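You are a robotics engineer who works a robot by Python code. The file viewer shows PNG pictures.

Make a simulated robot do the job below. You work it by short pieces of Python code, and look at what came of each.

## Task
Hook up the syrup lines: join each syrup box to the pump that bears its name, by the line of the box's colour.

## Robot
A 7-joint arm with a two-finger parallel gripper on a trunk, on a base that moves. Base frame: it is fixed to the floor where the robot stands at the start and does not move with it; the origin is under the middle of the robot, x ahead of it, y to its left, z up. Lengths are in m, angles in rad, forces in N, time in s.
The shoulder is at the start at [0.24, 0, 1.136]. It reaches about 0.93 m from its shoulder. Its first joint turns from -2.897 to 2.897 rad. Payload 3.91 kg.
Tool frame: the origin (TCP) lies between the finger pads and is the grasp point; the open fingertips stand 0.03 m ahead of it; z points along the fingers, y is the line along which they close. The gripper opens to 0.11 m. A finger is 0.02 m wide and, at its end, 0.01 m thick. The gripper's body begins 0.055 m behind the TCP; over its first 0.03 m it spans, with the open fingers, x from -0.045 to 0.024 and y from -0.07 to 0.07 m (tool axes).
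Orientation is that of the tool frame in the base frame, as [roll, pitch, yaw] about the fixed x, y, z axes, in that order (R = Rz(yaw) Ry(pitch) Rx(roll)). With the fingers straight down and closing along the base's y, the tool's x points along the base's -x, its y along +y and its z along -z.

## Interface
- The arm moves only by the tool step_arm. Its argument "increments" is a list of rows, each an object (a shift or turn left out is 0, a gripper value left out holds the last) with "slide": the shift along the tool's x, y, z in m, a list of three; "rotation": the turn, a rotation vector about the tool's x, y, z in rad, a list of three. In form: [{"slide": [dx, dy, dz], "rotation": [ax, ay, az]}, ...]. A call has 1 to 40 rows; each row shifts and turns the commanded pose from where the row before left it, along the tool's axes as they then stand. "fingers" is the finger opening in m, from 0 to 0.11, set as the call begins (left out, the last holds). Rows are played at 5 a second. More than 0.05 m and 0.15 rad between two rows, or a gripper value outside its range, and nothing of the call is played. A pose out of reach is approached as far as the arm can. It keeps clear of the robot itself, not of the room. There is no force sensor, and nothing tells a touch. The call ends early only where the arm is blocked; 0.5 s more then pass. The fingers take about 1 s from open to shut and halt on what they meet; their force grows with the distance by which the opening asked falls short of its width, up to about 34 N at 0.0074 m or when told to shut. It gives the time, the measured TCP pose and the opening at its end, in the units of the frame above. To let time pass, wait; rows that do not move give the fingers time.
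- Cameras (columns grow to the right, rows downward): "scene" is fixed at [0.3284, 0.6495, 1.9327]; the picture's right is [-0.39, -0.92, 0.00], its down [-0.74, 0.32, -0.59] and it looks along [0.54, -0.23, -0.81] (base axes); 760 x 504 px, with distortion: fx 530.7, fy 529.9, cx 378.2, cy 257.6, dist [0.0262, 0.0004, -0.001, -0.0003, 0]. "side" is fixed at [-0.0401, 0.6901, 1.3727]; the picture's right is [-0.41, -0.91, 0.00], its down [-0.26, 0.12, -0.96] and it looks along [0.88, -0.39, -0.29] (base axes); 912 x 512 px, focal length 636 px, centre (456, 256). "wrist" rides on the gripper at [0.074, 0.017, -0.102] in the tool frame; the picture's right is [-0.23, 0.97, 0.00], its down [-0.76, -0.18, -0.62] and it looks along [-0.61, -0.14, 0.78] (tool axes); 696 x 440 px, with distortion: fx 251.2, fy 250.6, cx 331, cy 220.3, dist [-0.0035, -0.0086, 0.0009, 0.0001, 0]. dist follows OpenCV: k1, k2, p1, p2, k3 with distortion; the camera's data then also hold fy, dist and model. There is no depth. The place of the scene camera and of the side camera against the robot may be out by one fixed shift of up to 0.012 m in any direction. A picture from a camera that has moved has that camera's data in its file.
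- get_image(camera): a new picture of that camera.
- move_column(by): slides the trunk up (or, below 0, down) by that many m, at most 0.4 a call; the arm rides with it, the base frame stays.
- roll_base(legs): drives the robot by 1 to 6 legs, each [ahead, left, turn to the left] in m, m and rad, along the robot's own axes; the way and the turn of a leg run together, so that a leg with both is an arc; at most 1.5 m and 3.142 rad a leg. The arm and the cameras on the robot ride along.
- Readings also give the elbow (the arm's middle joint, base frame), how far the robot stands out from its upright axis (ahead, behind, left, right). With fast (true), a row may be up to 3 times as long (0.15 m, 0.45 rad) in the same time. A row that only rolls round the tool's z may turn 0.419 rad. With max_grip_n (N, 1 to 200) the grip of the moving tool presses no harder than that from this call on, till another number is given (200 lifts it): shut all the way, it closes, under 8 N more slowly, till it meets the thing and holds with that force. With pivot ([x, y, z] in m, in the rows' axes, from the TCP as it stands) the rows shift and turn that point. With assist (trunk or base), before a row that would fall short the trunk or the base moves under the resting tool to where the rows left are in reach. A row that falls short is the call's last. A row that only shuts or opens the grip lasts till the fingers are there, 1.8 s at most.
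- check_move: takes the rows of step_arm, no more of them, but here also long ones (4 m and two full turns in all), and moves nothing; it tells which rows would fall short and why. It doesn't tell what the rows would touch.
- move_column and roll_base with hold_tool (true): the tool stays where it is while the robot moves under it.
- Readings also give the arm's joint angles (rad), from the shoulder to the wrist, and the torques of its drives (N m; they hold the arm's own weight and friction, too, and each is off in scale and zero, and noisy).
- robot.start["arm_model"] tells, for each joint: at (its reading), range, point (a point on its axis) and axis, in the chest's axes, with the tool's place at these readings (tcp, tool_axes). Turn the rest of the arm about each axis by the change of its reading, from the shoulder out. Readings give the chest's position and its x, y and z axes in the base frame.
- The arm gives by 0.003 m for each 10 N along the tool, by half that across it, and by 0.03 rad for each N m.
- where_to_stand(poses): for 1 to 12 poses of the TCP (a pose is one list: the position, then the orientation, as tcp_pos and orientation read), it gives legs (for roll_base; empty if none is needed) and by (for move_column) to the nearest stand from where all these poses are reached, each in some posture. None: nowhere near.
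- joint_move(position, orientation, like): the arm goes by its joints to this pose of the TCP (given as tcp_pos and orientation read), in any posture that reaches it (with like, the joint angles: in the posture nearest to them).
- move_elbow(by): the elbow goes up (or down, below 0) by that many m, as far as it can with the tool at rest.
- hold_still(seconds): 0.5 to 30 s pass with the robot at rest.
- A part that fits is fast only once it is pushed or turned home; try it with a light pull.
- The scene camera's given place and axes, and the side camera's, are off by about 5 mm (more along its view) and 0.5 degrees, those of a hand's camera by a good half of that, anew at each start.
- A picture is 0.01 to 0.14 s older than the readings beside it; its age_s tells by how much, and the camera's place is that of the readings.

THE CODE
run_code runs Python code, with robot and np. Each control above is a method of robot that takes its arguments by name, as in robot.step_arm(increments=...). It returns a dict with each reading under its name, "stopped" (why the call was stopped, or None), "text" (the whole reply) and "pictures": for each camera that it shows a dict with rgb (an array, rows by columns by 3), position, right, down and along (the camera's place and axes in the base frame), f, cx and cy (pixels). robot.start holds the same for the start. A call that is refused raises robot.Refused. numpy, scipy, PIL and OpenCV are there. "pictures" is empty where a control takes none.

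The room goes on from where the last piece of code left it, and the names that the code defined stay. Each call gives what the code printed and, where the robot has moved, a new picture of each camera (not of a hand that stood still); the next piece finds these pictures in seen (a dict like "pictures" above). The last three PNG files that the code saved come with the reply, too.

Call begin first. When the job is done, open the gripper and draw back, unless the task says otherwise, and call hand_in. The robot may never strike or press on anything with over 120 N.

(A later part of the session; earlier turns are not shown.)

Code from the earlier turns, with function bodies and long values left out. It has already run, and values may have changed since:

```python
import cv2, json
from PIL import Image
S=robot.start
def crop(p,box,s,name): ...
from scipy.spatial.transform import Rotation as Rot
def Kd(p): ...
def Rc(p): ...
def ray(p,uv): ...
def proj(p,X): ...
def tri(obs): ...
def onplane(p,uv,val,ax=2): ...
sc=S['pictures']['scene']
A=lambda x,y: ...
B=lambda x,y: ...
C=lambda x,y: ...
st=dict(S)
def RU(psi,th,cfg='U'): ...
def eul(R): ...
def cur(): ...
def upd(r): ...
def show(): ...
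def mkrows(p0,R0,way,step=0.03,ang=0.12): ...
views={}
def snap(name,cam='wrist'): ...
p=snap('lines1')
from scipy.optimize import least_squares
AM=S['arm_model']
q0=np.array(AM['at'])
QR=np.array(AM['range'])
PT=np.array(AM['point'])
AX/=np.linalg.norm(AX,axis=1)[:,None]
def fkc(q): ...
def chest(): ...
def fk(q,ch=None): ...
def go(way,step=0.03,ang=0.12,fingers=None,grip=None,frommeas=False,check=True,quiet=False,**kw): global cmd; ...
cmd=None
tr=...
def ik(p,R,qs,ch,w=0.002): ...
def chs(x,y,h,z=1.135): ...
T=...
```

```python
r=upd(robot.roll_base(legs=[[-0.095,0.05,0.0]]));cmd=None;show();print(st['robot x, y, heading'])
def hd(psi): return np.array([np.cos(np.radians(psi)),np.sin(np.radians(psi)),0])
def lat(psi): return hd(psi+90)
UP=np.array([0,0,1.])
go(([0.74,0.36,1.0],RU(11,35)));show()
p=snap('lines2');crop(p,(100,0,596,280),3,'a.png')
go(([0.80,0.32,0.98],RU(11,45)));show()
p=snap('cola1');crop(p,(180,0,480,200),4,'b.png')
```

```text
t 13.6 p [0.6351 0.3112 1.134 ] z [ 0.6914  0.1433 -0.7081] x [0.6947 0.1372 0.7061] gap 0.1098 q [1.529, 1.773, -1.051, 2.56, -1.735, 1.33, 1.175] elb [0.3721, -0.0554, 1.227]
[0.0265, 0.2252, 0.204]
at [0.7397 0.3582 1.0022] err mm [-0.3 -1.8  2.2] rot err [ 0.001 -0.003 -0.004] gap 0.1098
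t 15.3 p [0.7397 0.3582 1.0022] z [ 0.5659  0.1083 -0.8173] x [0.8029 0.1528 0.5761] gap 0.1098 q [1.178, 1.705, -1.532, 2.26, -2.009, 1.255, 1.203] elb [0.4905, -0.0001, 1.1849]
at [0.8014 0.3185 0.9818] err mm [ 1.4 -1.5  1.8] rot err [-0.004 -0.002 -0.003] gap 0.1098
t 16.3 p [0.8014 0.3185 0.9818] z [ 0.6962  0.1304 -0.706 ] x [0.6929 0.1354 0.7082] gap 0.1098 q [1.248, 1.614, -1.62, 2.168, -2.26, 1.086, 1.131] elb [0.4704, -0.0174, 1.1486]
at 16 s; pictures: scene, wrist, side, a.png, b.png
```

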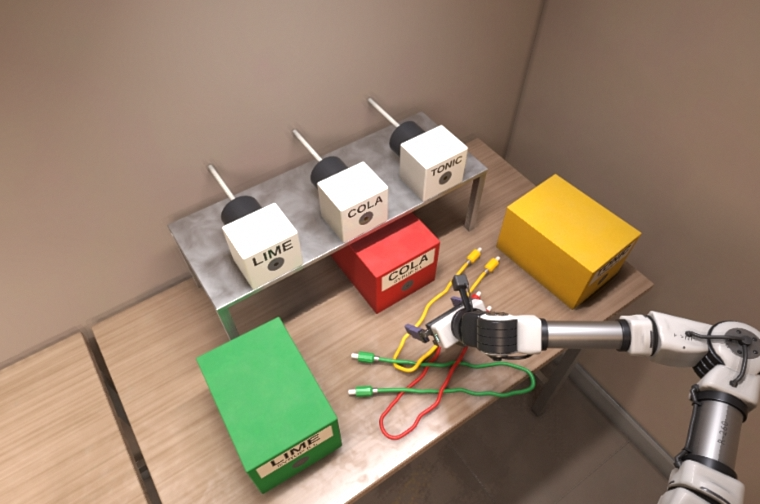

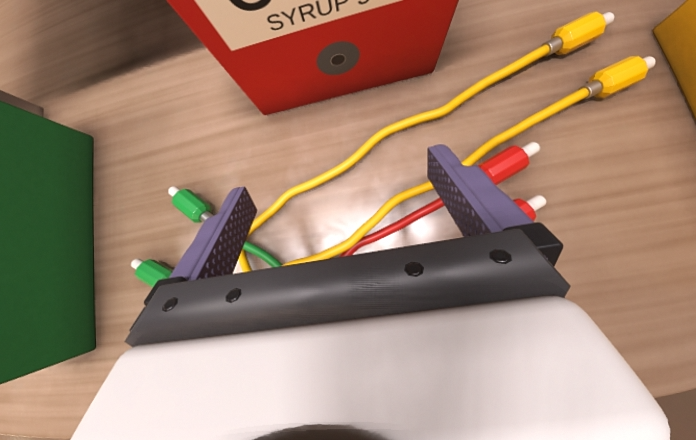

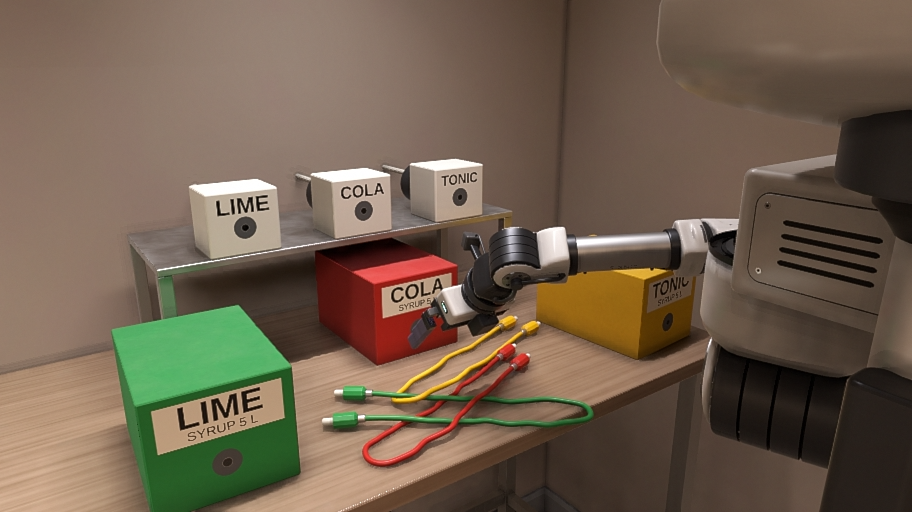

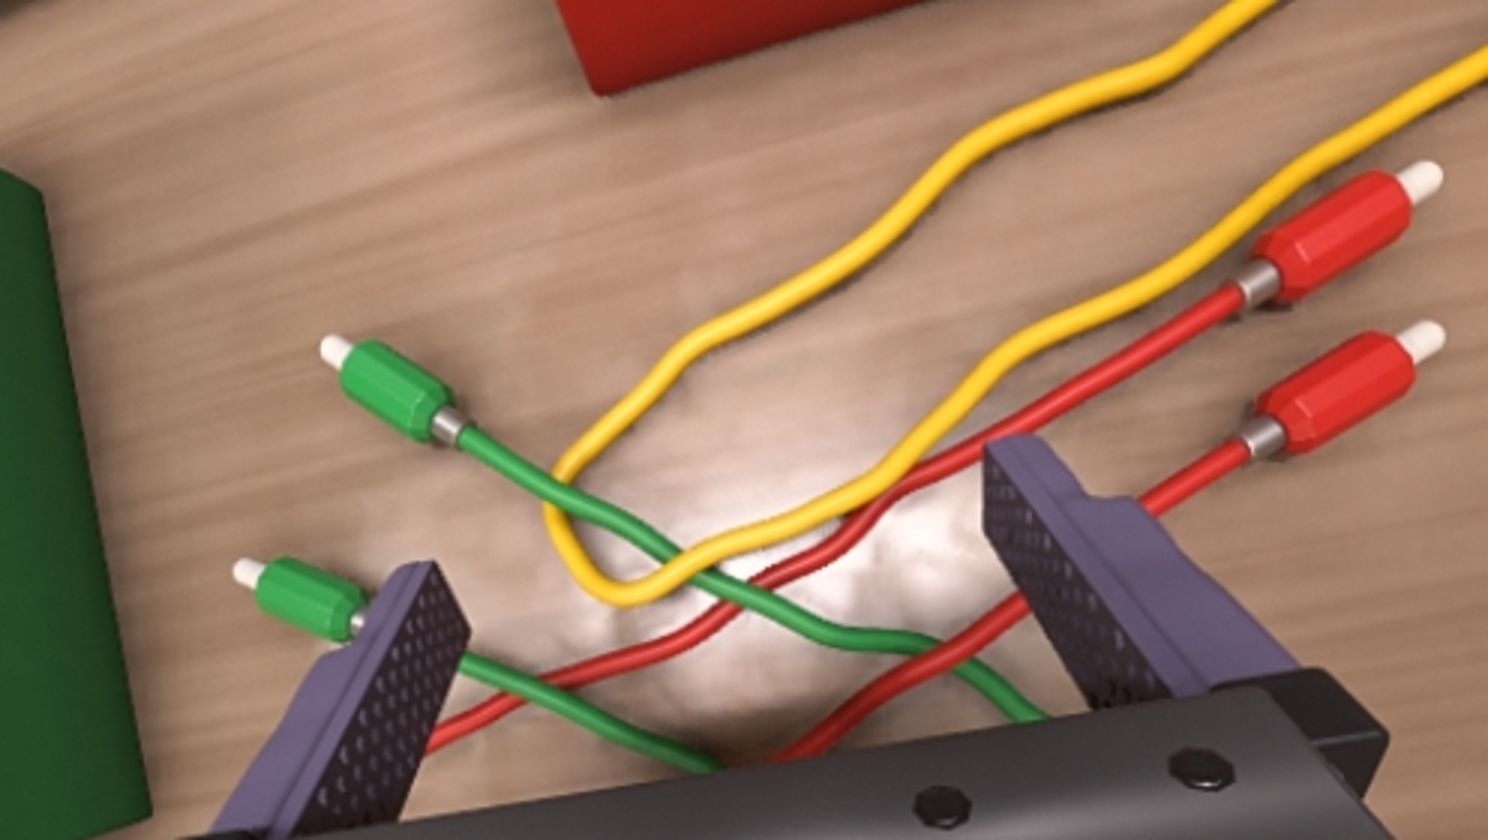

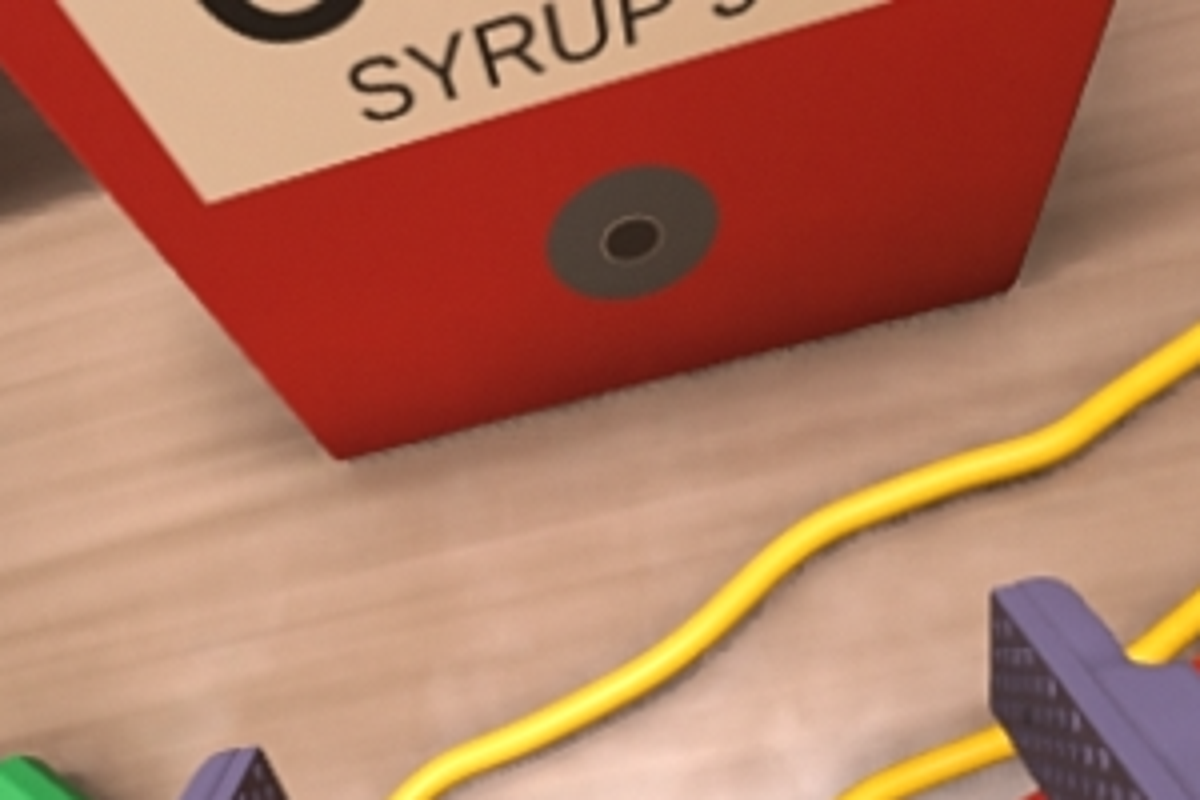

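```python
crop(seen['side'],(380,200,600,370),5,'c.png')
PORT={'limeP':[np.array([0.9204,0.6025,1.1449]),11.],'colaP':[np.array([0.9574,0.4105,1.1458]),11.],'tonicP':[np.array([0.9946,0.2201,1.1468]),11.],
'colaB':[np.array([0.9014,0.339,0.9467]),10.6],'limeB':[np.array([0.6327,0.6733,0.9455]),9.],'tonicB':[np.array([0.7441,-0.064,0.9495]),15.7]}
def settle(t=0.5): upd(robot.hold_still(seconds=t))
pv=[]
def look(port,back,side,up,dpsi,th):
    P,psi=PORT[port]
    ok=go((P-back*hd(psi)+side*lat(psi)+up*UP,RU(psi+dpsi,th)),quiet=True);settle()
    p=snap('%s_%d'%(port,len(pv)));pv.append(p);print(port,cur()[0],((cur()[0]-cmd[0])*1000).round(1),proj(p,P))
look('colaB',0.10,0,0.02,0,45)
look('colaB',0.09,0.05,0.03,-25,40)
look('colaB',0.09,-0.05,0.03,25,40)
look('colaB',0.07,0.0,0.02,0,35)
look('colaB',0.15,0.0,0.06,0,60)
look('colaP',0.20,0.0,-0.02,0,55)
look('colaP',0.09,0.0,0.0,0,45)
look('colaP',0.07,0.04,0.02,-20,35)
look('tonicP',0.09,0.05,0.0,-20,45)
look('tonicP',0.07,0.0,0.02,0,35)
look('tonicP',0.10,-0.05,0.0,25,45)
look('limeP',0.12,-0.07,0.0,25,45)
look('limeP',0.07,0.0,0.02,0,35)
look('limeP',0.11,0.03,0.0,0,45)
def sheet(ims,n,name,s=1):
    ims=[np.array(i) for i in ims]
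    while len(ims)%n: ims.append(np.zeros_like(ims[0]))
    a=np.vstack([np.hstack(ims[i:i+n]) for i in range(0,len(ims),n)])
    Image.fromarray(cv2.resize(a,None,fx=s,fy=s,interpolation=cv2.INTER_CUBIC)).save(name)
sheet([p['rgb'][:260] for p in pv],3,'a.png',0.9)
```

```text
colaB [0.8027 0.3179 0.969 ] [-0.4 -2.7  2.3] [[306.572   65.2132]]
colaB [0.8025 0.3697 0.9788] [-1.2 -1.9  2.1] [[319.1932  56.3218]]
colaB [0.8236 0.2716 0.9794] [ 1.5 -1.7  2.7] [[298.9557  66.4842]]
colaB [0.8319 0.324  0.9686] [-0.7 -2.1  1.9] [[306.6047  91.3115]]
colaB [0.754  0.3116 1.0084] [0.  0.2 1.7] [[325.4852  96.0006]]
colaP [0.7634 0.3724 1.1257] [ 2.3  0.1 -0.1] [[285.2201 -66.3828]]
colaP [0.8692 0.3927 1.1471] [ 0.1 -0.6  1.3] [[304.6984  60.1761]]
colaP [0.8833 0.4353 1.1665] [ 2.2 -1.1  0.7] [[334.8407  70.6831]]
tonicP [0.8949 0.2525 1.1453] [-1.8  0.5 -1.5] [[330.5512  25.7504]]
tonicP [0.9275 0.2074 1.1668] [1.6 0.7 0. ] [[311.5585  91.2376]]
tonicP [0.9043 0.1492 1.1463] [-1.7 -2.7 -0.5] [[289.526   21.4289]]
limeP [0.8148 0.509  1.1459] [-1.2 -1.9  1. ] [[270.9481 -12.4589]]
limeP [0.851  0.5896 1.1656] [-0.7  0.5  0.7] [[310.1564  90.7712]]
limeP [0.8055 0.6085 1.1444] [-1.2 -2.5 -0.5] [[348.2823   7.0099]]
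at 45 s; pictures: scene, wrist, side, c.png, a.png
```

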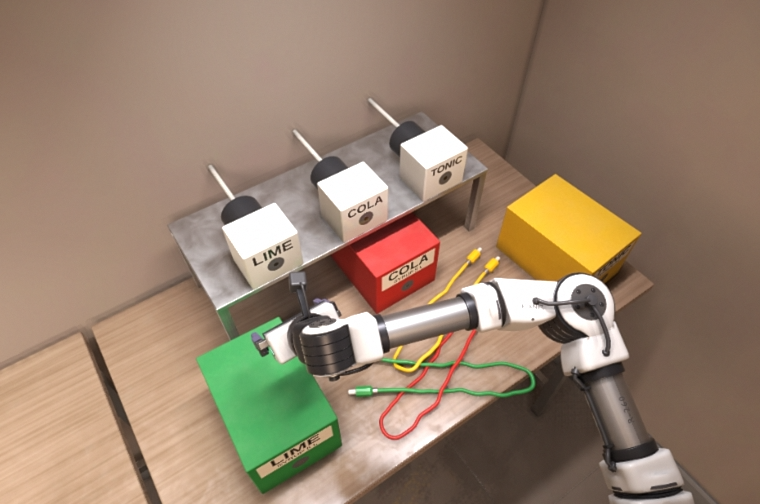

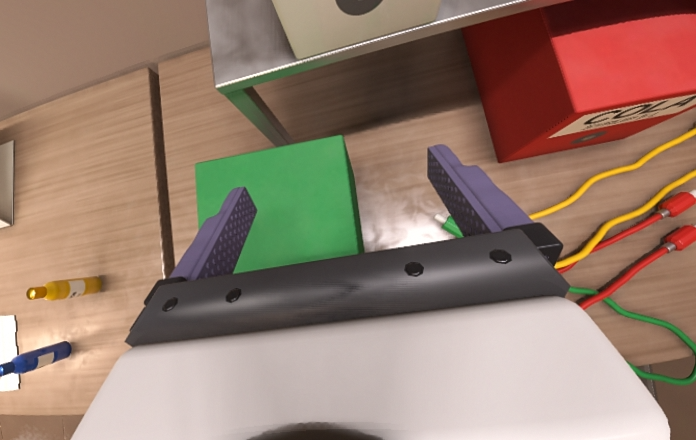

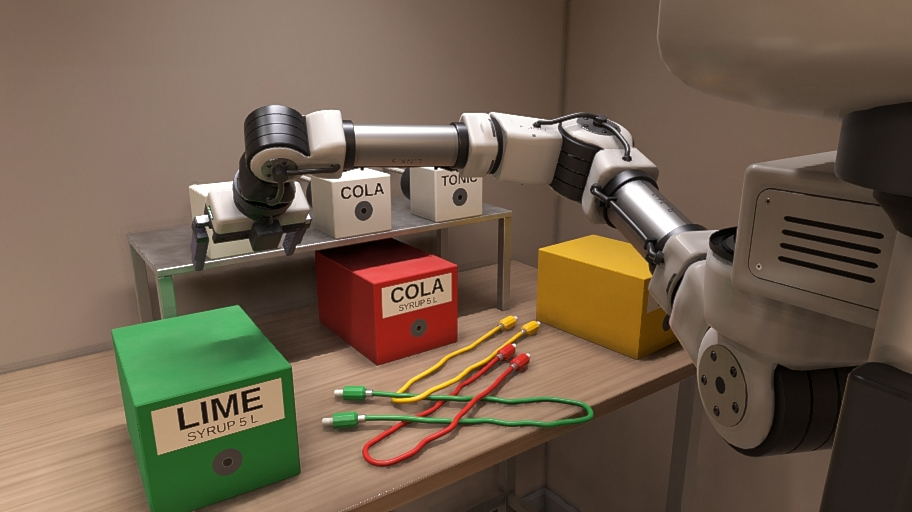

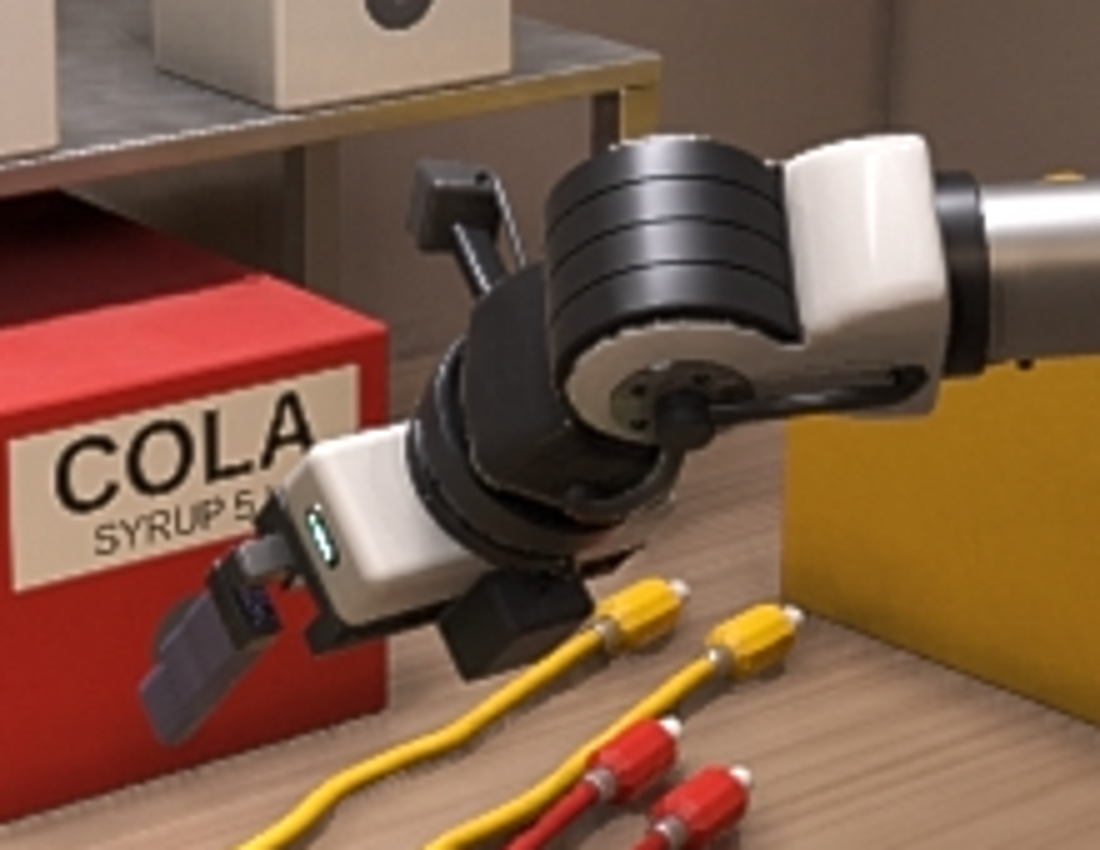

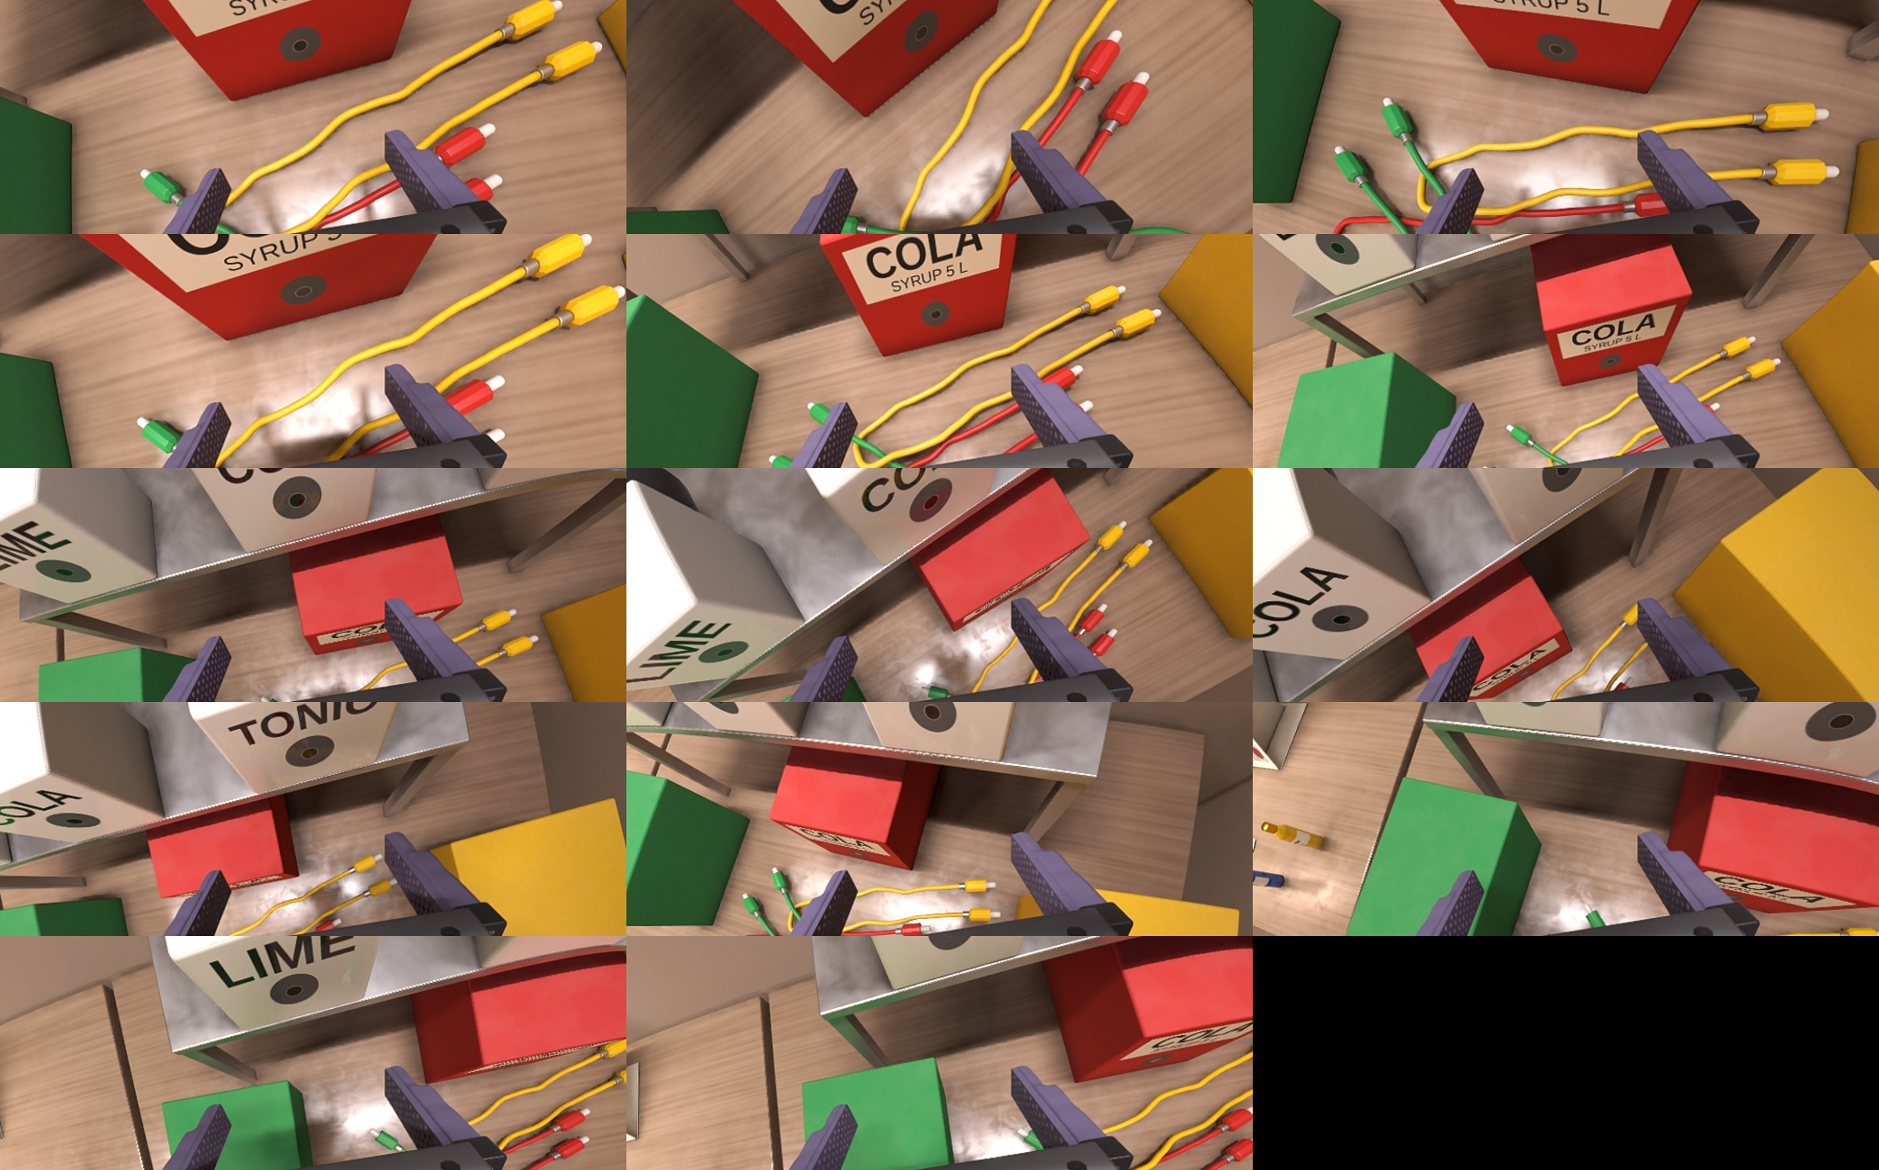

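```python
for k in PORT: PORT[k][0]=PORT[k][0]+[0,-0.015,0]
n0=len(pv)
look('limeP',0.12,0.0,0.05,0,55)
look('limeP',0.09,-0.04,0.04,25,45)
go(([0.53,0.66,1.16],RU(15,35)))
look('limeB',0.08,0.0,0.02,0,35);show()
look('limeB',0.09,0.05,0.04,-20,40)
look('limeB',0.08,-0.04,0.04,25,35)
look('limeB',0.07,0.02,0.06,0,45)
go(([0.56,0.66,1.16],RU(15,30)));show()
sheet([p['rgb'][:260] for p in pv[n0:]],3,'a.png',0.9)
```

```text
limeP [0.8043 0.5622 1.1936] [ 1.7 -2.4 -1.3] [[321.6048  95.4704]]
limeP [0.8407 0.5299 1.1833] [ 1.  -1.2 -1.6] [[316.7657  85.4297]]
at [0.5314 0.6603 1.1592] err mm [ 1.4  0.3 -0.8] rot err [-0.003 -0.006 -0.006] gap 0.1098
limeB [0.5564 0.6455 0.9622] [ 2.7 -0.3 -3.3] [[309.1101  77.6806]]
t 53.7 p [0.5564 0.6455 0.9622] z [ 0.5685  0.0881 -0.8179] x [0.8075 0.1303 0.5753] gap 0.1098 q [0.175, 1.81, -1.716, 2.183, -1.997, 1.611, 2.08] elb [0.6101, 0.3233, 1.2168]
limeB [0.5374 0.6921 0.9843] [ 1.4 -1.5 -1.2] [[334.917   67.3408]]
limeB [0.561  0.6064 0.9866] [1.1 0.1 1.1] [[308.0726  79.6167]]
limeB [0.561  0.6674 1.005 ] [ 0.6  0.3 -0.5] [[353.0951 131.8909]]
at [0.5606 0.6602 1.1574] err mm [ 0.6  0.2 -2.6] rot err [-0.001 -0.004 -0.006] gap 0.1098
t 61.2 p [0.5606 0.6602 1.1574] z [ 0.4871  0.1253 -0.8643] x [0.8359 0.2197 0.5029] gap 0.1098 q [0.241, 1.986, -1.283, 1.97, -1.6, 1.737, 1.689] elb [0.5875, 0.2978, 1.2867]
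at 61 s; pictures: scene, wrist, side, a.png
```

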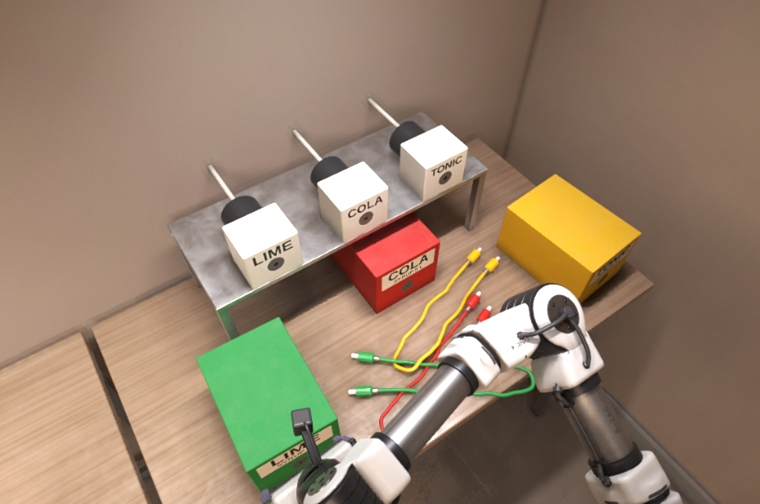

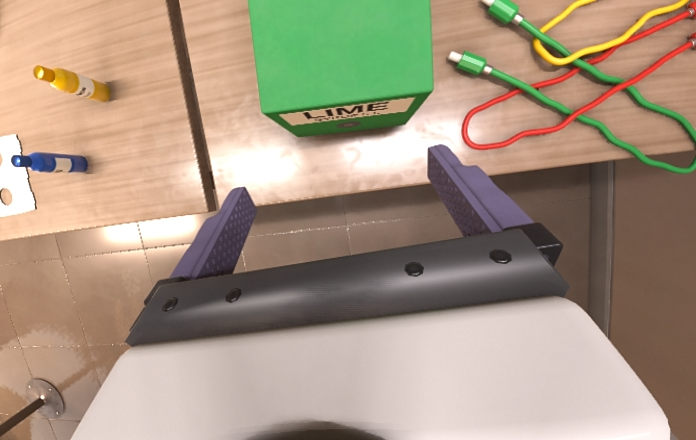

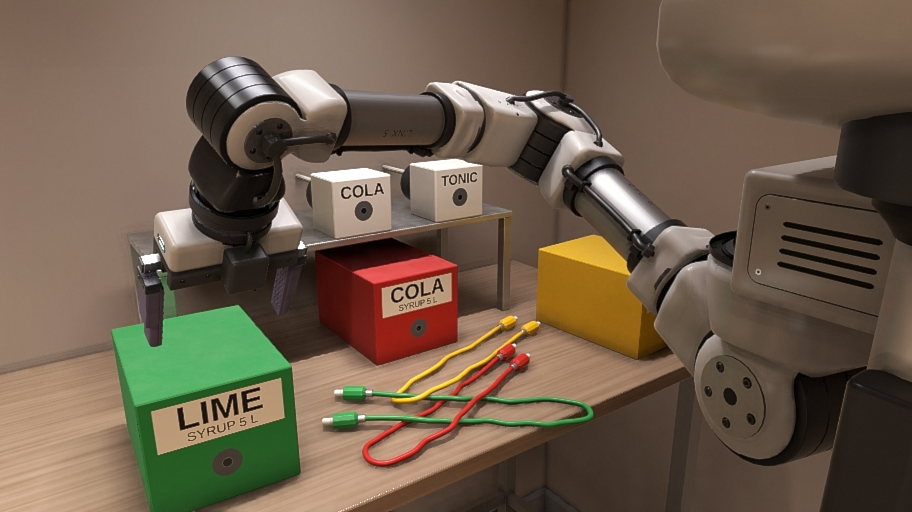

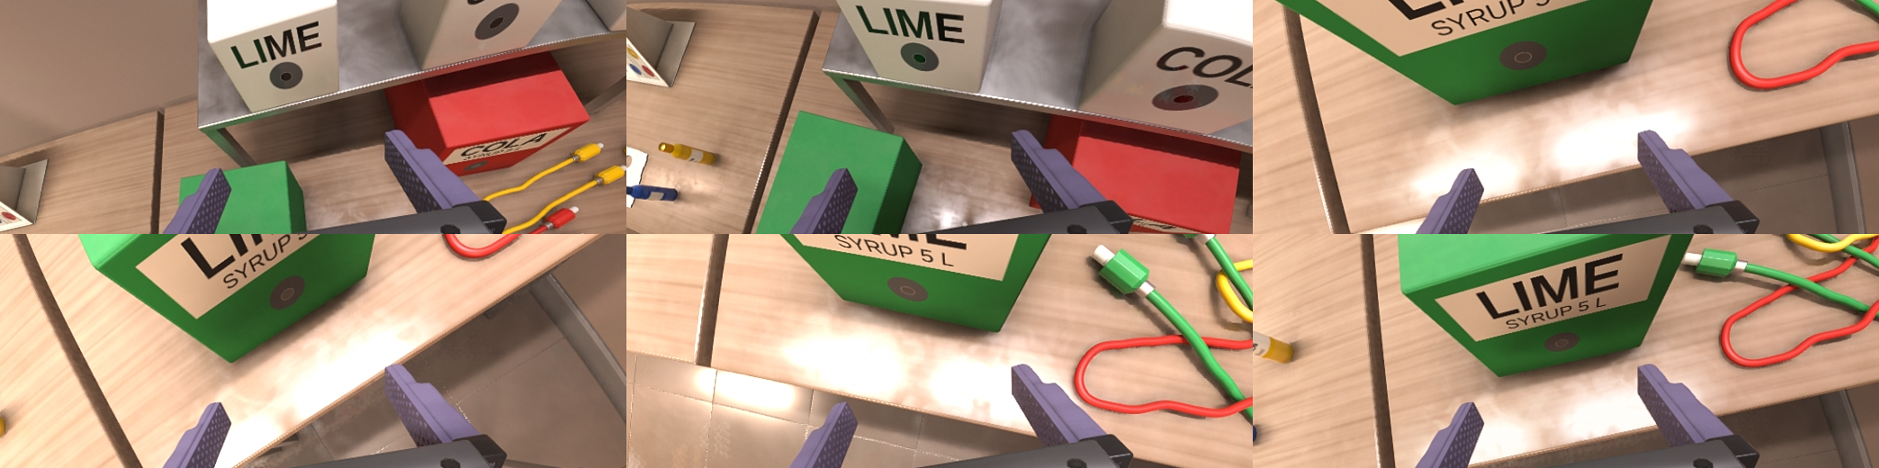

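```python
n0=len(pv)
go([([0.70,0.45,1.16],RU(15,25)),([0.74,0.2,1.16],RU(11,25)),([0.66,-0.10,1.14],RU(10,30))]);show()
look('tonicB',0.08,0.0,0.02,0,35);show()
look('tonicB',0.09,0.05,0.04,-20,40)
look('tonicB',0.08,-0.04,0.04,20,35)
look('tonicB',0.07,0.0,0.06,0,45)
go(([0.66,-0.10,1.14],RU(10,30)));show()
sheet([p['rgb'][:260] for p in pv[n0:]],2,'a.png',1.2)
```

```text
at [ 0.6589 -0.102   1.1438] err mm [-1.1 -2.   3.8] rot err [-0.    -0.002  0.001] gap 0.1098
t 67.6 p [ 0.6589 -0.102   1.1438] z [ 0.4944  0.0873 -0.8648] x [0.8515 0.1514 0.5021] gap 0.1098 q [1.833, 1.431, -0.939, 1.7, -1.56, 1.693, -0.143] elb [0.2704, -0.0852, 1.1074]
tonicB [ 0.6714 -0.1008  0.9711] [ 4.3 -0.2  1.6] [[308.5716  80.7767]]
t 69.8 p [ 0.6714 -0.1008  0.9711] z [ 0.5486  0.153  -0.8219] x [0.7919 0.22   0.5696] gap 0.1098 q [1.939, 1.108, -1.154, 1.789, -1.751, 1.475, -0.37] elb [0.2391, -0.0528, 0.9891]
tonicB [ 0.6438 -0.0549  0.9879] [-0.1  0.3 -1.6] [[339.0633  61.0853]]
tonicB [ 0.679  -0.1404  0.9903] [ 1.1 -1.2  0.8] [[295.2458  81.5989]]
tonicB [ 0.6771 -0.0986  1.0109] [ 0.4 -0.7  1.4] [[327.1557 137.2462]]
at [ 0.6623 -0.1011  1.1421] err mm [ 2.3 -1.1  2.1] rot err [-0.002  0.001 -0.   ] gap 0.1098
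t 76.7 p [ 0.6623 -0.1011  1.1421] z [ 0.4913  0.0852 -0.8668] x [0.8536 0.1509 0.4986] gap 0.1098 q [1.827, 1.431, -0.942, 1.7, -1.566, 1.691, -0.138] elb [0.27, -0.0844, 1.1076]
at 77 s; pictures: scene, wrist, side, a.png
```

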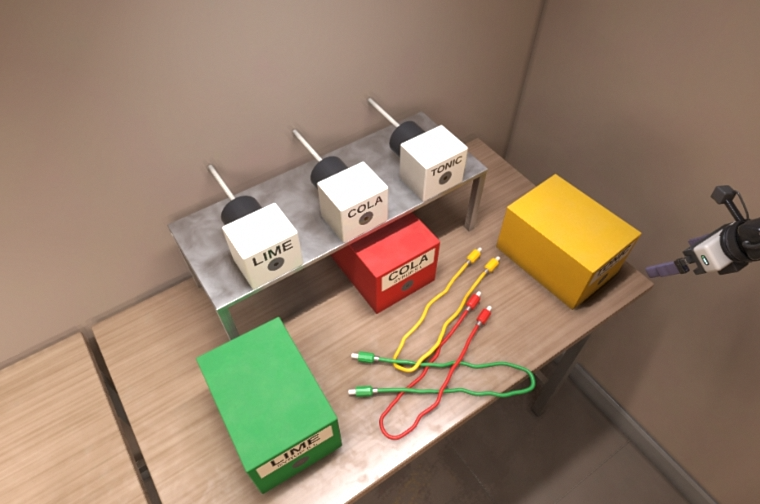

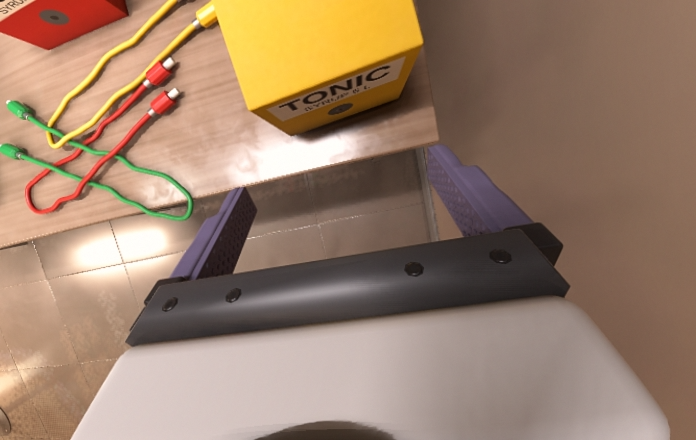

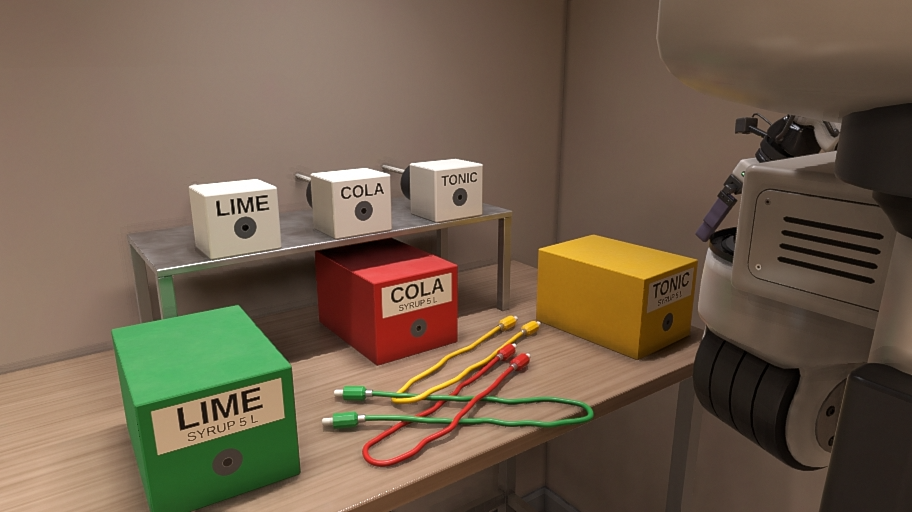

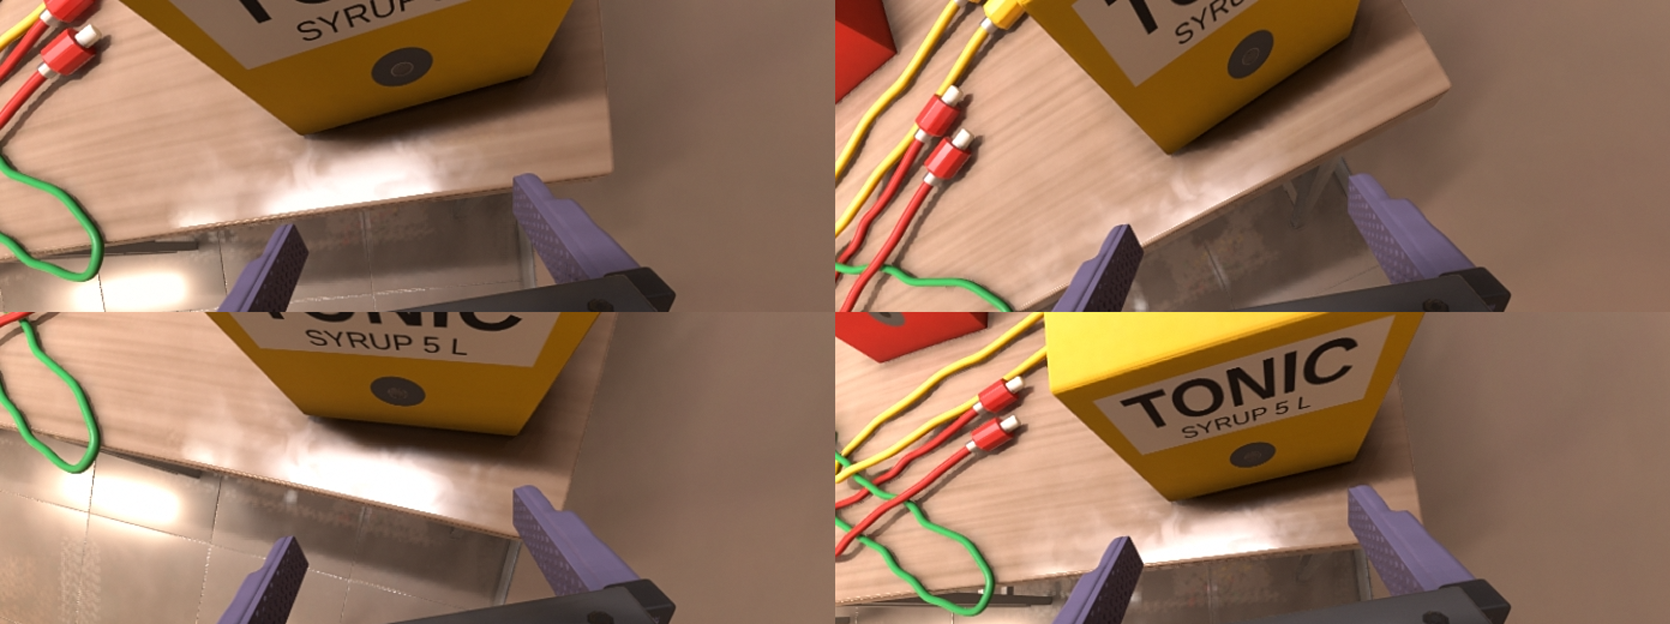

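```python
from scipy.ndimage import map_coordinates, gaussian_filter
def samp(img,uv):
    return np.stack([map_coordinates(img[...,c].astype(float),[uv[:,1],uv[:,0]],order=1,mode='nearest') for c in range(3)],-1)
def disc_edges(p,P,psi,r0=0.0165,srch=0.04,img=None):
    img=p['rgb'];l=lat(psi);res=0.0005;n=int((srch+0.025)/res)
    g=np.arange(-n,n+1)*res;U,V=np.meshgrid(g,g)
    X=P+U.reshape(-1,1)*l+V.reshape(-1,1)*UP
    uv=proj(p,X);pat=samp(img,uv).reshape(2*n+1,2*n+1,3)
    val=pat.max(-1);sat=pat.max(-1)-pat.min(-1);f=(val+sat).astype(np.float32)
    m=int((r0+0.005)/res);gg=np.arange(-m,m+1)*res;rr=np.hypot(*np.meshgrid(gg,gg))
    tp=np.where(rr<r0,0,1).astype(np.float32)
    cc=cv2.matchTemplate(f,tp,cv2.TM_CCOEFF_NORMED);j,i=np.unravel_index(cc.argmax(),cc.shape)
    c=np.array([g[i+m],g[j+m]]);score=cc.max()
    E=[];rs=np.arange(0.010,0.024,0.0001)
    for a in np.linspace(0,2*np.pi,48,endpoint=False):
        Xs=P+np.outer(c[0]+rs*np.cos(a),l)+np.outer(c[1]+rs*np.sin(a),UP);uv=proj(p,Xs)
        if uv.min()<1 or uv[:,0].max()>img.shape[1]-2: continue
        s=samp(img,uv);d=s[-25:].mean(0)-s[:25].mean(0)
        if np.linalg.norm(d)<15: continue
        t=(s-s[:25].mean(0))@d/(d@d);k=np.sum(np.clip(1-t,-.2,1.2)[20:-20])+20
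        E.append([np.interp(k-.5,np.arange(len(rs)),uv[:,q]) for q in(0,1)])
    return np.array(E),score,c
def getobs(PORT,vs,srch,fix=lambda p:p):
    obs=[]
    for i,p0 in enumerate(vs):
        p=fix(p0)
        for k,(P,psi) in PORT.items():
            d=P-p['position']
            if np.linalg.norm(d)>0.33 or d@p['along']<0.05 or d@hd(psi)/np.linalg.norm(d)<0.28: continue
            u=proj(p,P)[0]
            if not(20<u[0]<676 and 0<u[1]<190): continue
            E,s,c=disc_edges(p,P,psi,srch=srch)
            if s>0.8 and len(E)>40: obs.append((i,k,E));print(i,k,round(s,2),(c*1000).round(1),len(E),E.mean(0).round(1))
    return obs
obs=getobs(PORT,pv,0.035)
for k in PORT:
    o=[(pv[i],E.mean(0)) for i,kk,E in obs if kk==k]
    if len(o)>1: print(k,*tri(o))
```

```text
4 colaB 0.88 [-3.  5.] 48 [343.2  88.6]
14 limeP 0.83 [ 0.5 10. ] 48 [317.7  84.7]
17 limeB 0.84 [ 9.5 11.5] 48 [319.2  64.8]
21 tonicB 0.81 [-5.5  8. ] 48 [345.3  46.3]
at 77 s; pictures: none, as the robot has not moved
```

```python
for i,k in [(0,'colaB'),(4,'colaB'),(14,'limeP'),(17,'limeB'),(21,'tonicB'),(9,'tonicP')]:
    print(i,k,[(r,round(float(disc_edges(pv[i],*PORT[k],r0=r,srch=0.035)[1]),2)) for r in (0.014,0.015,0.016,0.017,0.018,0.019,0.02)])
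def rect(p,P,psi,h=0.05,res=0.00025):
    n=int(h/res);g=np.arange(-n,n+1)*res;U,V=np.meshgrid(g,-g)
    X=P-U.reshape(-1,1)*lat(psi)+V.reshape(-1,1)*UP
    return samp(p['rgb'],proj(p,X)).reshape(2*n+1,2*n+1,3).astype(np.uint8)
sheet([rect(pv[i],*PORT[k]) for i,k in [(0,'colaB'),(1,'colaB'),(4,'colaB'),(14,'limeP'),(17,'limeB'),(21,'tonicB'),(9,'tonicP'),(6,'colaP')]],4,'a.png')
```

```text
0 colaB [(0.014, 0.96), (0.015, 0.92), (0.016, 0.83), (0.017, 0.76), (0.018, 0.69), (0.019, 0.63), (0.02, 0.57)]
4 colaB [(0.014, 0.94), (0.015, 0.96), (0.016, 0.92), (0.017, 0.84), (0.018, 0.77), (0.019, 0.7), (0.02, 0.64)]
14 limeP [(0.014, 0.95), (0.015, 0.95), (0.016, 0.87), (0.017, 0.79), (0.018, 0.73), (0.019, 0.67), (0.02, 0.62)]
17 limeB [(0.014, 0.85), (0.015, 0.91), (0.016, 0.87), (0.017, 0.81), (0.018, 0.76), (0.019, 0.71), (0.02, 0.68)]
21 tonicB [(0.014, 0.97), (0.015, 0.93), (0.016, 0.85), (0.017, 0.77), (0.018, 0.7), (0.019, 0.64), (0.02, 0.58)]
9 tonicP [(0.014, 0.82), (0.015, 0.75), (0.016, 0.68), (0.017, 0.63), (0.018, 0.57), (0.019, 0.56), (0.02, 0.56)]
at 77 s; pictures: a.png
```

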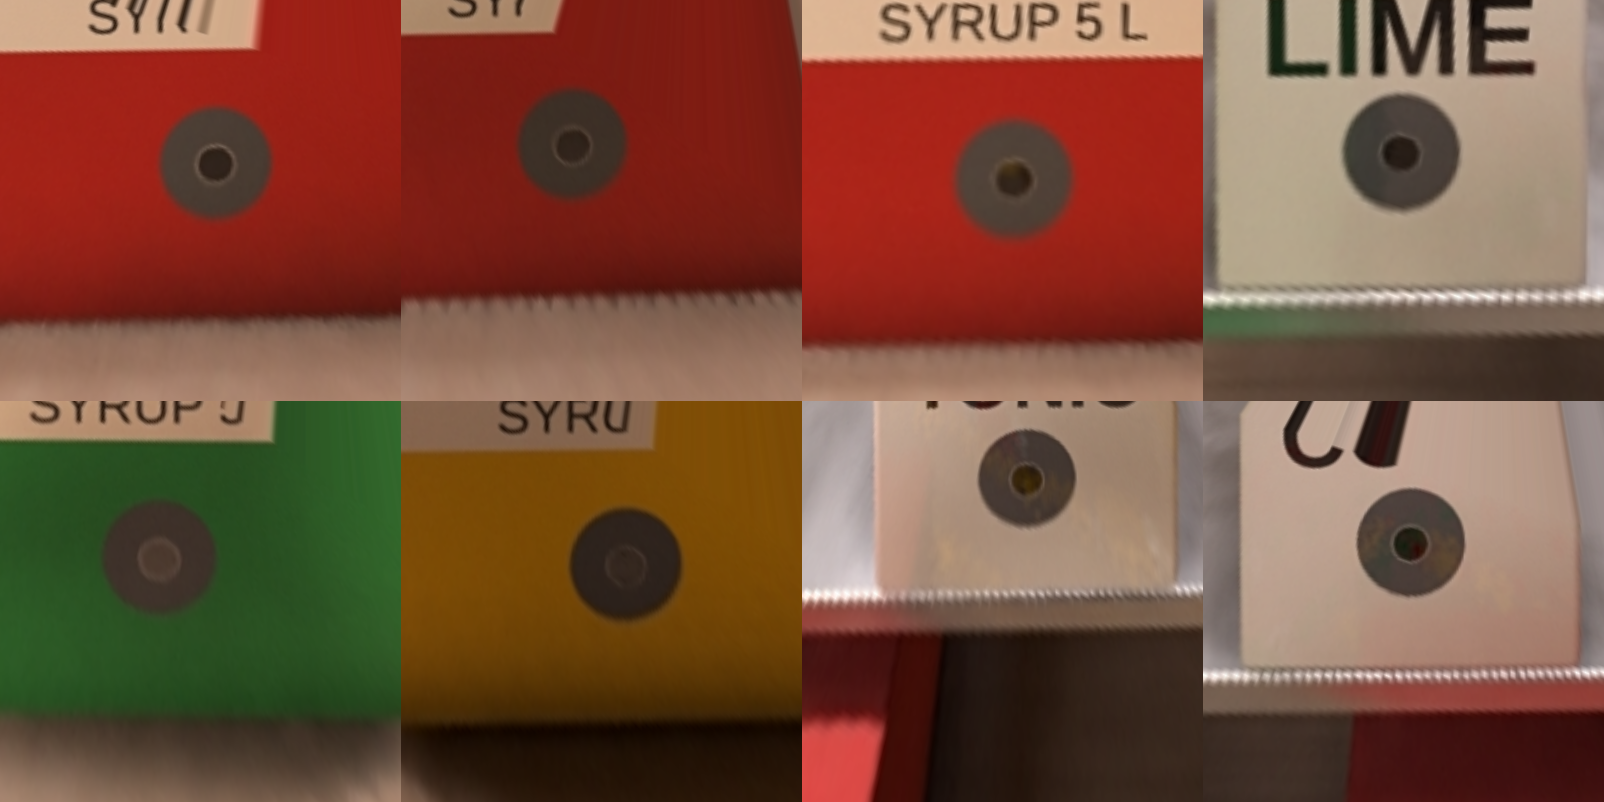

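```python
def disc_edges(p,P,psi,r0=0.014,srch=0.04):
    img=p['rgb'];l=lat(psi);res=0.0005;n=int((srch+0.025)/res)
    g=np.arange(-n,n+1)*res;U,V=np.meshgrid(g,g)
    X=P+U.reshape(-1,1)*l+V.reshape(-1,1)*UP
    uv=proj(p,X);pat=samp(img,uv).reshape(2*n+1,2*n+1,3)
    val=pat.max(-1);sat=pat.max(-1)-pat.min(-1);f=(val+sat).astype(np.float32)
    best=None
    for r in r0*np.array([.88,.94,1,1.06]):
        m=int((r+0.004)/res);gg=np.arange(-m,m+1)*res;rr=np.hypot(*np.meshgrid(gg,gg))
        cc=cv2.matchTemplate(f,np.where(rr<r,0,1).astype(np.float32),cv2.TM_CCOEFF_NORMED);j,i=np.unravel_index(cc.argmax(),cc.shape)
        if best is None or cc.max()>best[0]: best=(cc.max(),np.array([g[i+m],g[j+m]]),r)
    score,c,r=best
    E=[];rs=r+np.linspace(-0.0035,0.0035,71)
    for a in np.linspace(0,2*np.pi,48,endpoint=False):
        Xs=P+np.outer(c[0]+rs*np.cos(a),l)+np.outer(c[1]+rs*np.sin(a),UP);uv=proj(p,Xs)
        if uv.min()<1 or uv[:,0].max()>img.shape[1]-2: continue
        s=samp(img,uv);d=s[-10:].mean(0)-s[:10].mean(0)
        if np.linalg.norm(d)<15: continue
        t=(s-s[:10].mean(0))@d/(d@d);k=np.sum(np.clip(1-t,-.2,1.2)[8:-8])+8
        E.append([np.interp(k-.5,np.arange(len(rs)),uv[:,q]) for q in(0,1)])
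    return np.array(E),score,c
obs=getobs(PORT,pv,0.035)
for k in PORT:
    o=[(pv[i],E.mean(0)) for i,kk,E in obs if kk==k]
    if len(o)>1: print(k,*tri(o))
for p in pv[:4]:
    t,R=p['tcp'];print(R.T@(p['position']-t),Rot.from_matrix(R.T@Rc(p)).as_rotvec())
```

```text
0 colaB 0.96 [-4.  9.] 48 [333.3  49.5]
1 colaB 0.96 [ 7.5 14. ] 48 [327.2  35.4]
2 colaB 0.96 [-15.5  23.5] 48 [337.4  53.6]
3 colaB 0.96 [-5.5 25.5] 48 [336.7  62.2]
4 colaB 0.96 [-3.  5.] 48 [343.2  88.6]
6 limeP 0.97 [-38.  14.] 48 [ 70.9 114.7]
6 colaP 0.95 [-2. 15.] 48 [329.9  33.4]
7 colaP 0.96 [11. 30.] 48 [337.7  36.1]
9 tonicP 0.97 [-6. 31.] 48 [343.5  54.9]
12 limeP 0.97 [ 1.  30.5] 48 [326.3  59.3]
14 limeP 0.96 [ 0.5 12. ] 48 [317.6  84. ]
15 limeP 0.97 [-11.   23.5] 48 [325.4  63.5]
15 colaP 0.96 [28.  24.5] 48 [619.6 108.6]
16 limeB 0.85 [ 1.  15.5] 48 [300.2  62.3]
17 limeB 0.9 [10.5 11. ] 48 [318.6  65.5]
18 limeB 0.93 [-8. 24.] 48 [312.2  61.4]
19 limeB 0.82 [ 5.5 21.5] 48 [343.  119.6]
20 tonicB 0.97 [-17.  16.] 48 [334.4  56.1]
21 tonicB 0.97 [-6.  9.] 48 [345.6  45.7]
22 tonicB 0.96 [-27.5  23.5] 48 [331.2  66.3]
23 tonicB 0.95 [-18.  20.] 48 [347.3 119. ]
limeP [0.9461 0.5958 1.1309] [0.0006 0.0012 0.0006 0.0007]
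colaP [0.9852 0.4    1.131 ] [0.001  0.0013 0.0005]
colaB [0.9264 0.3248 0.9293] [0.0008 0.0013 0.0014 0.0016 0.0013]
limeB [0.6522 0.6674 0.9272] [0.0003 0.0008 0.0002 0.0008]
tonicB [ 0.7733 -0.0886  0.9218] [0.0004 0.0003 0.0004 0.001 ]
[ 0.0732  0.0173 -0.1022] [-0.4784 -0.601   1.7246]
[ 0.0737  0.0164 -0.1025] [-0.4787 -0.6024  1.7246]
[ 0.0755  0.0168 -0.1032] [-0.4767 -0.6039  1.7259]
[ 0.0735  0.0192 -0.1021] [-0.4793 -0.6038  1.7242]
at 77 s; pictures: none, as the robot has not moved
```

```python
CT=np.mean([p['tcp'][1].T@(p['position']-p['tcp'][0]) for p in pv],0);CR=Rot.from_matrix([p['tcp'][1].T@Rc(p) for p in pv]).mean().as_matrix()
print(CT,np.std([p['tcp'][1].T@(p['position']-p['tcp'][0]) for p in pv],0),np.std([Rot.from_matrix(CR.T@p['tcp'][1].T@Rc(p)).as_rotvec() for p in pv],0))
def undist(p,E):
    K,d=Kd(p);n=cv2.undistortPoints(np.array(E,float).reshape(-1,1,2),K,d)[:,0];return np.c_[n,np.ones(len(n))]
def toolpose(p):
    t,R=p['tcp'];R2=Rc(p)@CR.T;Rm=Rot.from_matrix([R,R2]).mean().as_matrix()
    return (t+p['position']-Rm@CT)/2,Rm
names=list(PORT)
def BA(obs,vs,sp=0.0005,sr=0.002,she=0.003):
    vi=sorted({i for i,_,_ in obs});TP={i:toolpose(vs[i]) for i in vi};UN=[undist(vs[i],E) for i,k,E in obs]
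    def f(x):
        he=x[:6];r=x[6];Ps=x[7:31].reshape(6,4);dv=x[31:].reshape(-1,6);out=[he[:3]/she,he[3:]/0.005,(dv[:,:3]/sp).ravel(),(dv[:,3:]/sr).ravel()]
        for (i,k,E),n in zip(obs,UN):
            t,R=TP[i];d=dv[vi.index(i)];R=R@Rot.from_rotvec(d[3:]).as_matrix();t=t+d[:3]
            o=t+R@(CT+he[:3]);v=n@(R@Rot.from_rotvec(he[3:]).as_matrix()@CR).T
            P=Ps[names.index(k)];nn=hd(P[3]);X=o+v*(((P[:3]-o)@nn)/(v@nn))[:,None]
            out.append((np.linalg.norm(X-P[:3],axis=1)-r)/np.linalg.norm(P[:3]-o)*251/0.5)
        out.append((Ps[:,3]-[PORT[k][1] for k in names])/3)
        return np.concatenate(out)
    x0=np.r_[np.zeros(6),0.016,np.ravel([np.r_[PORT[k][0],PORT[k][1]] for k in names]),np.zeros(6*len(vi))]
    s=least_squares(f,x0,x_scale='jac');sd_=np.sqrt(np.diag(np.linalg.inv(s.jac.T@s.jac)))
    print('he',s.x[:6],sd_[:6],'r',s.x[6],sd_[6],'rms',np.sqrt(np.mean(s.fun**2)),'dv',s.x[31:].reshape(-1,6).std(0))
    for j,k in enumerate(names): print(k,s.x[7+4*j:11+4*j],sd_[7+4*j:11+4*j])
    return s.x
for k in PORT: PORT[k][0]=PORT[k][0]+[0.025,0,-0.017]
obs=getobs(PORT,pv,0.03)
x=BA(obs,pv)
```

```text
[ 0.0745  0.0174 -0.1025] [0.0009 0.001  0.001 ] [0.0012 0.0011 0.0013]
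0 colaB 0.82 [ 0.5 -2. ] 48 [333.5  49.3]
1 colaB 0.82 [ 1.5 -2.5] 48 [327.1  35.3]
2 colaB 0.85 [0. 2.] 48 [337.8  53.4]
3 colaB 0.82 [-1. -2.] 48 [337.2  61.9]
4 colaB 0.87 [1.5 1. ] 48 [343.2  88.4]
7 colaP 0.81 [6. 7.] 48 [337.5  35.2]
8 colaP 0.83 [1.  5.5] 48 [ 96.4 167.5]
9 colaP 0.83 [0.  3.5] 48 [ 81.8 131.3]
14 limeP 0.81 [9. 5.] 48 [317.   84.3]
14 colaP 0.83 [7.  6.5] 44 [550.1  25.5]
15 limeP 0.81 [6.5 6. ] 48 [326.   63.7]
15 colaP 0.83 [7.5 9. ] 48 [621.1 108. ]
23 tonicB 0.8 [-11.   -7.5] 48 [347.2 118.9]
Traceback (most recent call last):
  File "code15", line 28, in <module>
    x=BA(obs,pv)
  File "code15", line 22, in BA
    s=least_squares(f,x0,x_scale='jac');sd_=np.sqrt(np.diag(np.linalg.inv(s.jac.T@s.jac)))
                                                            ~~~~~~~~~~~~~^^^^^^^^^^^^^^^
numpy.linalg.LinAlgError: Singular matrix
at 77 s; pictures: none, as the robot has not moved
```

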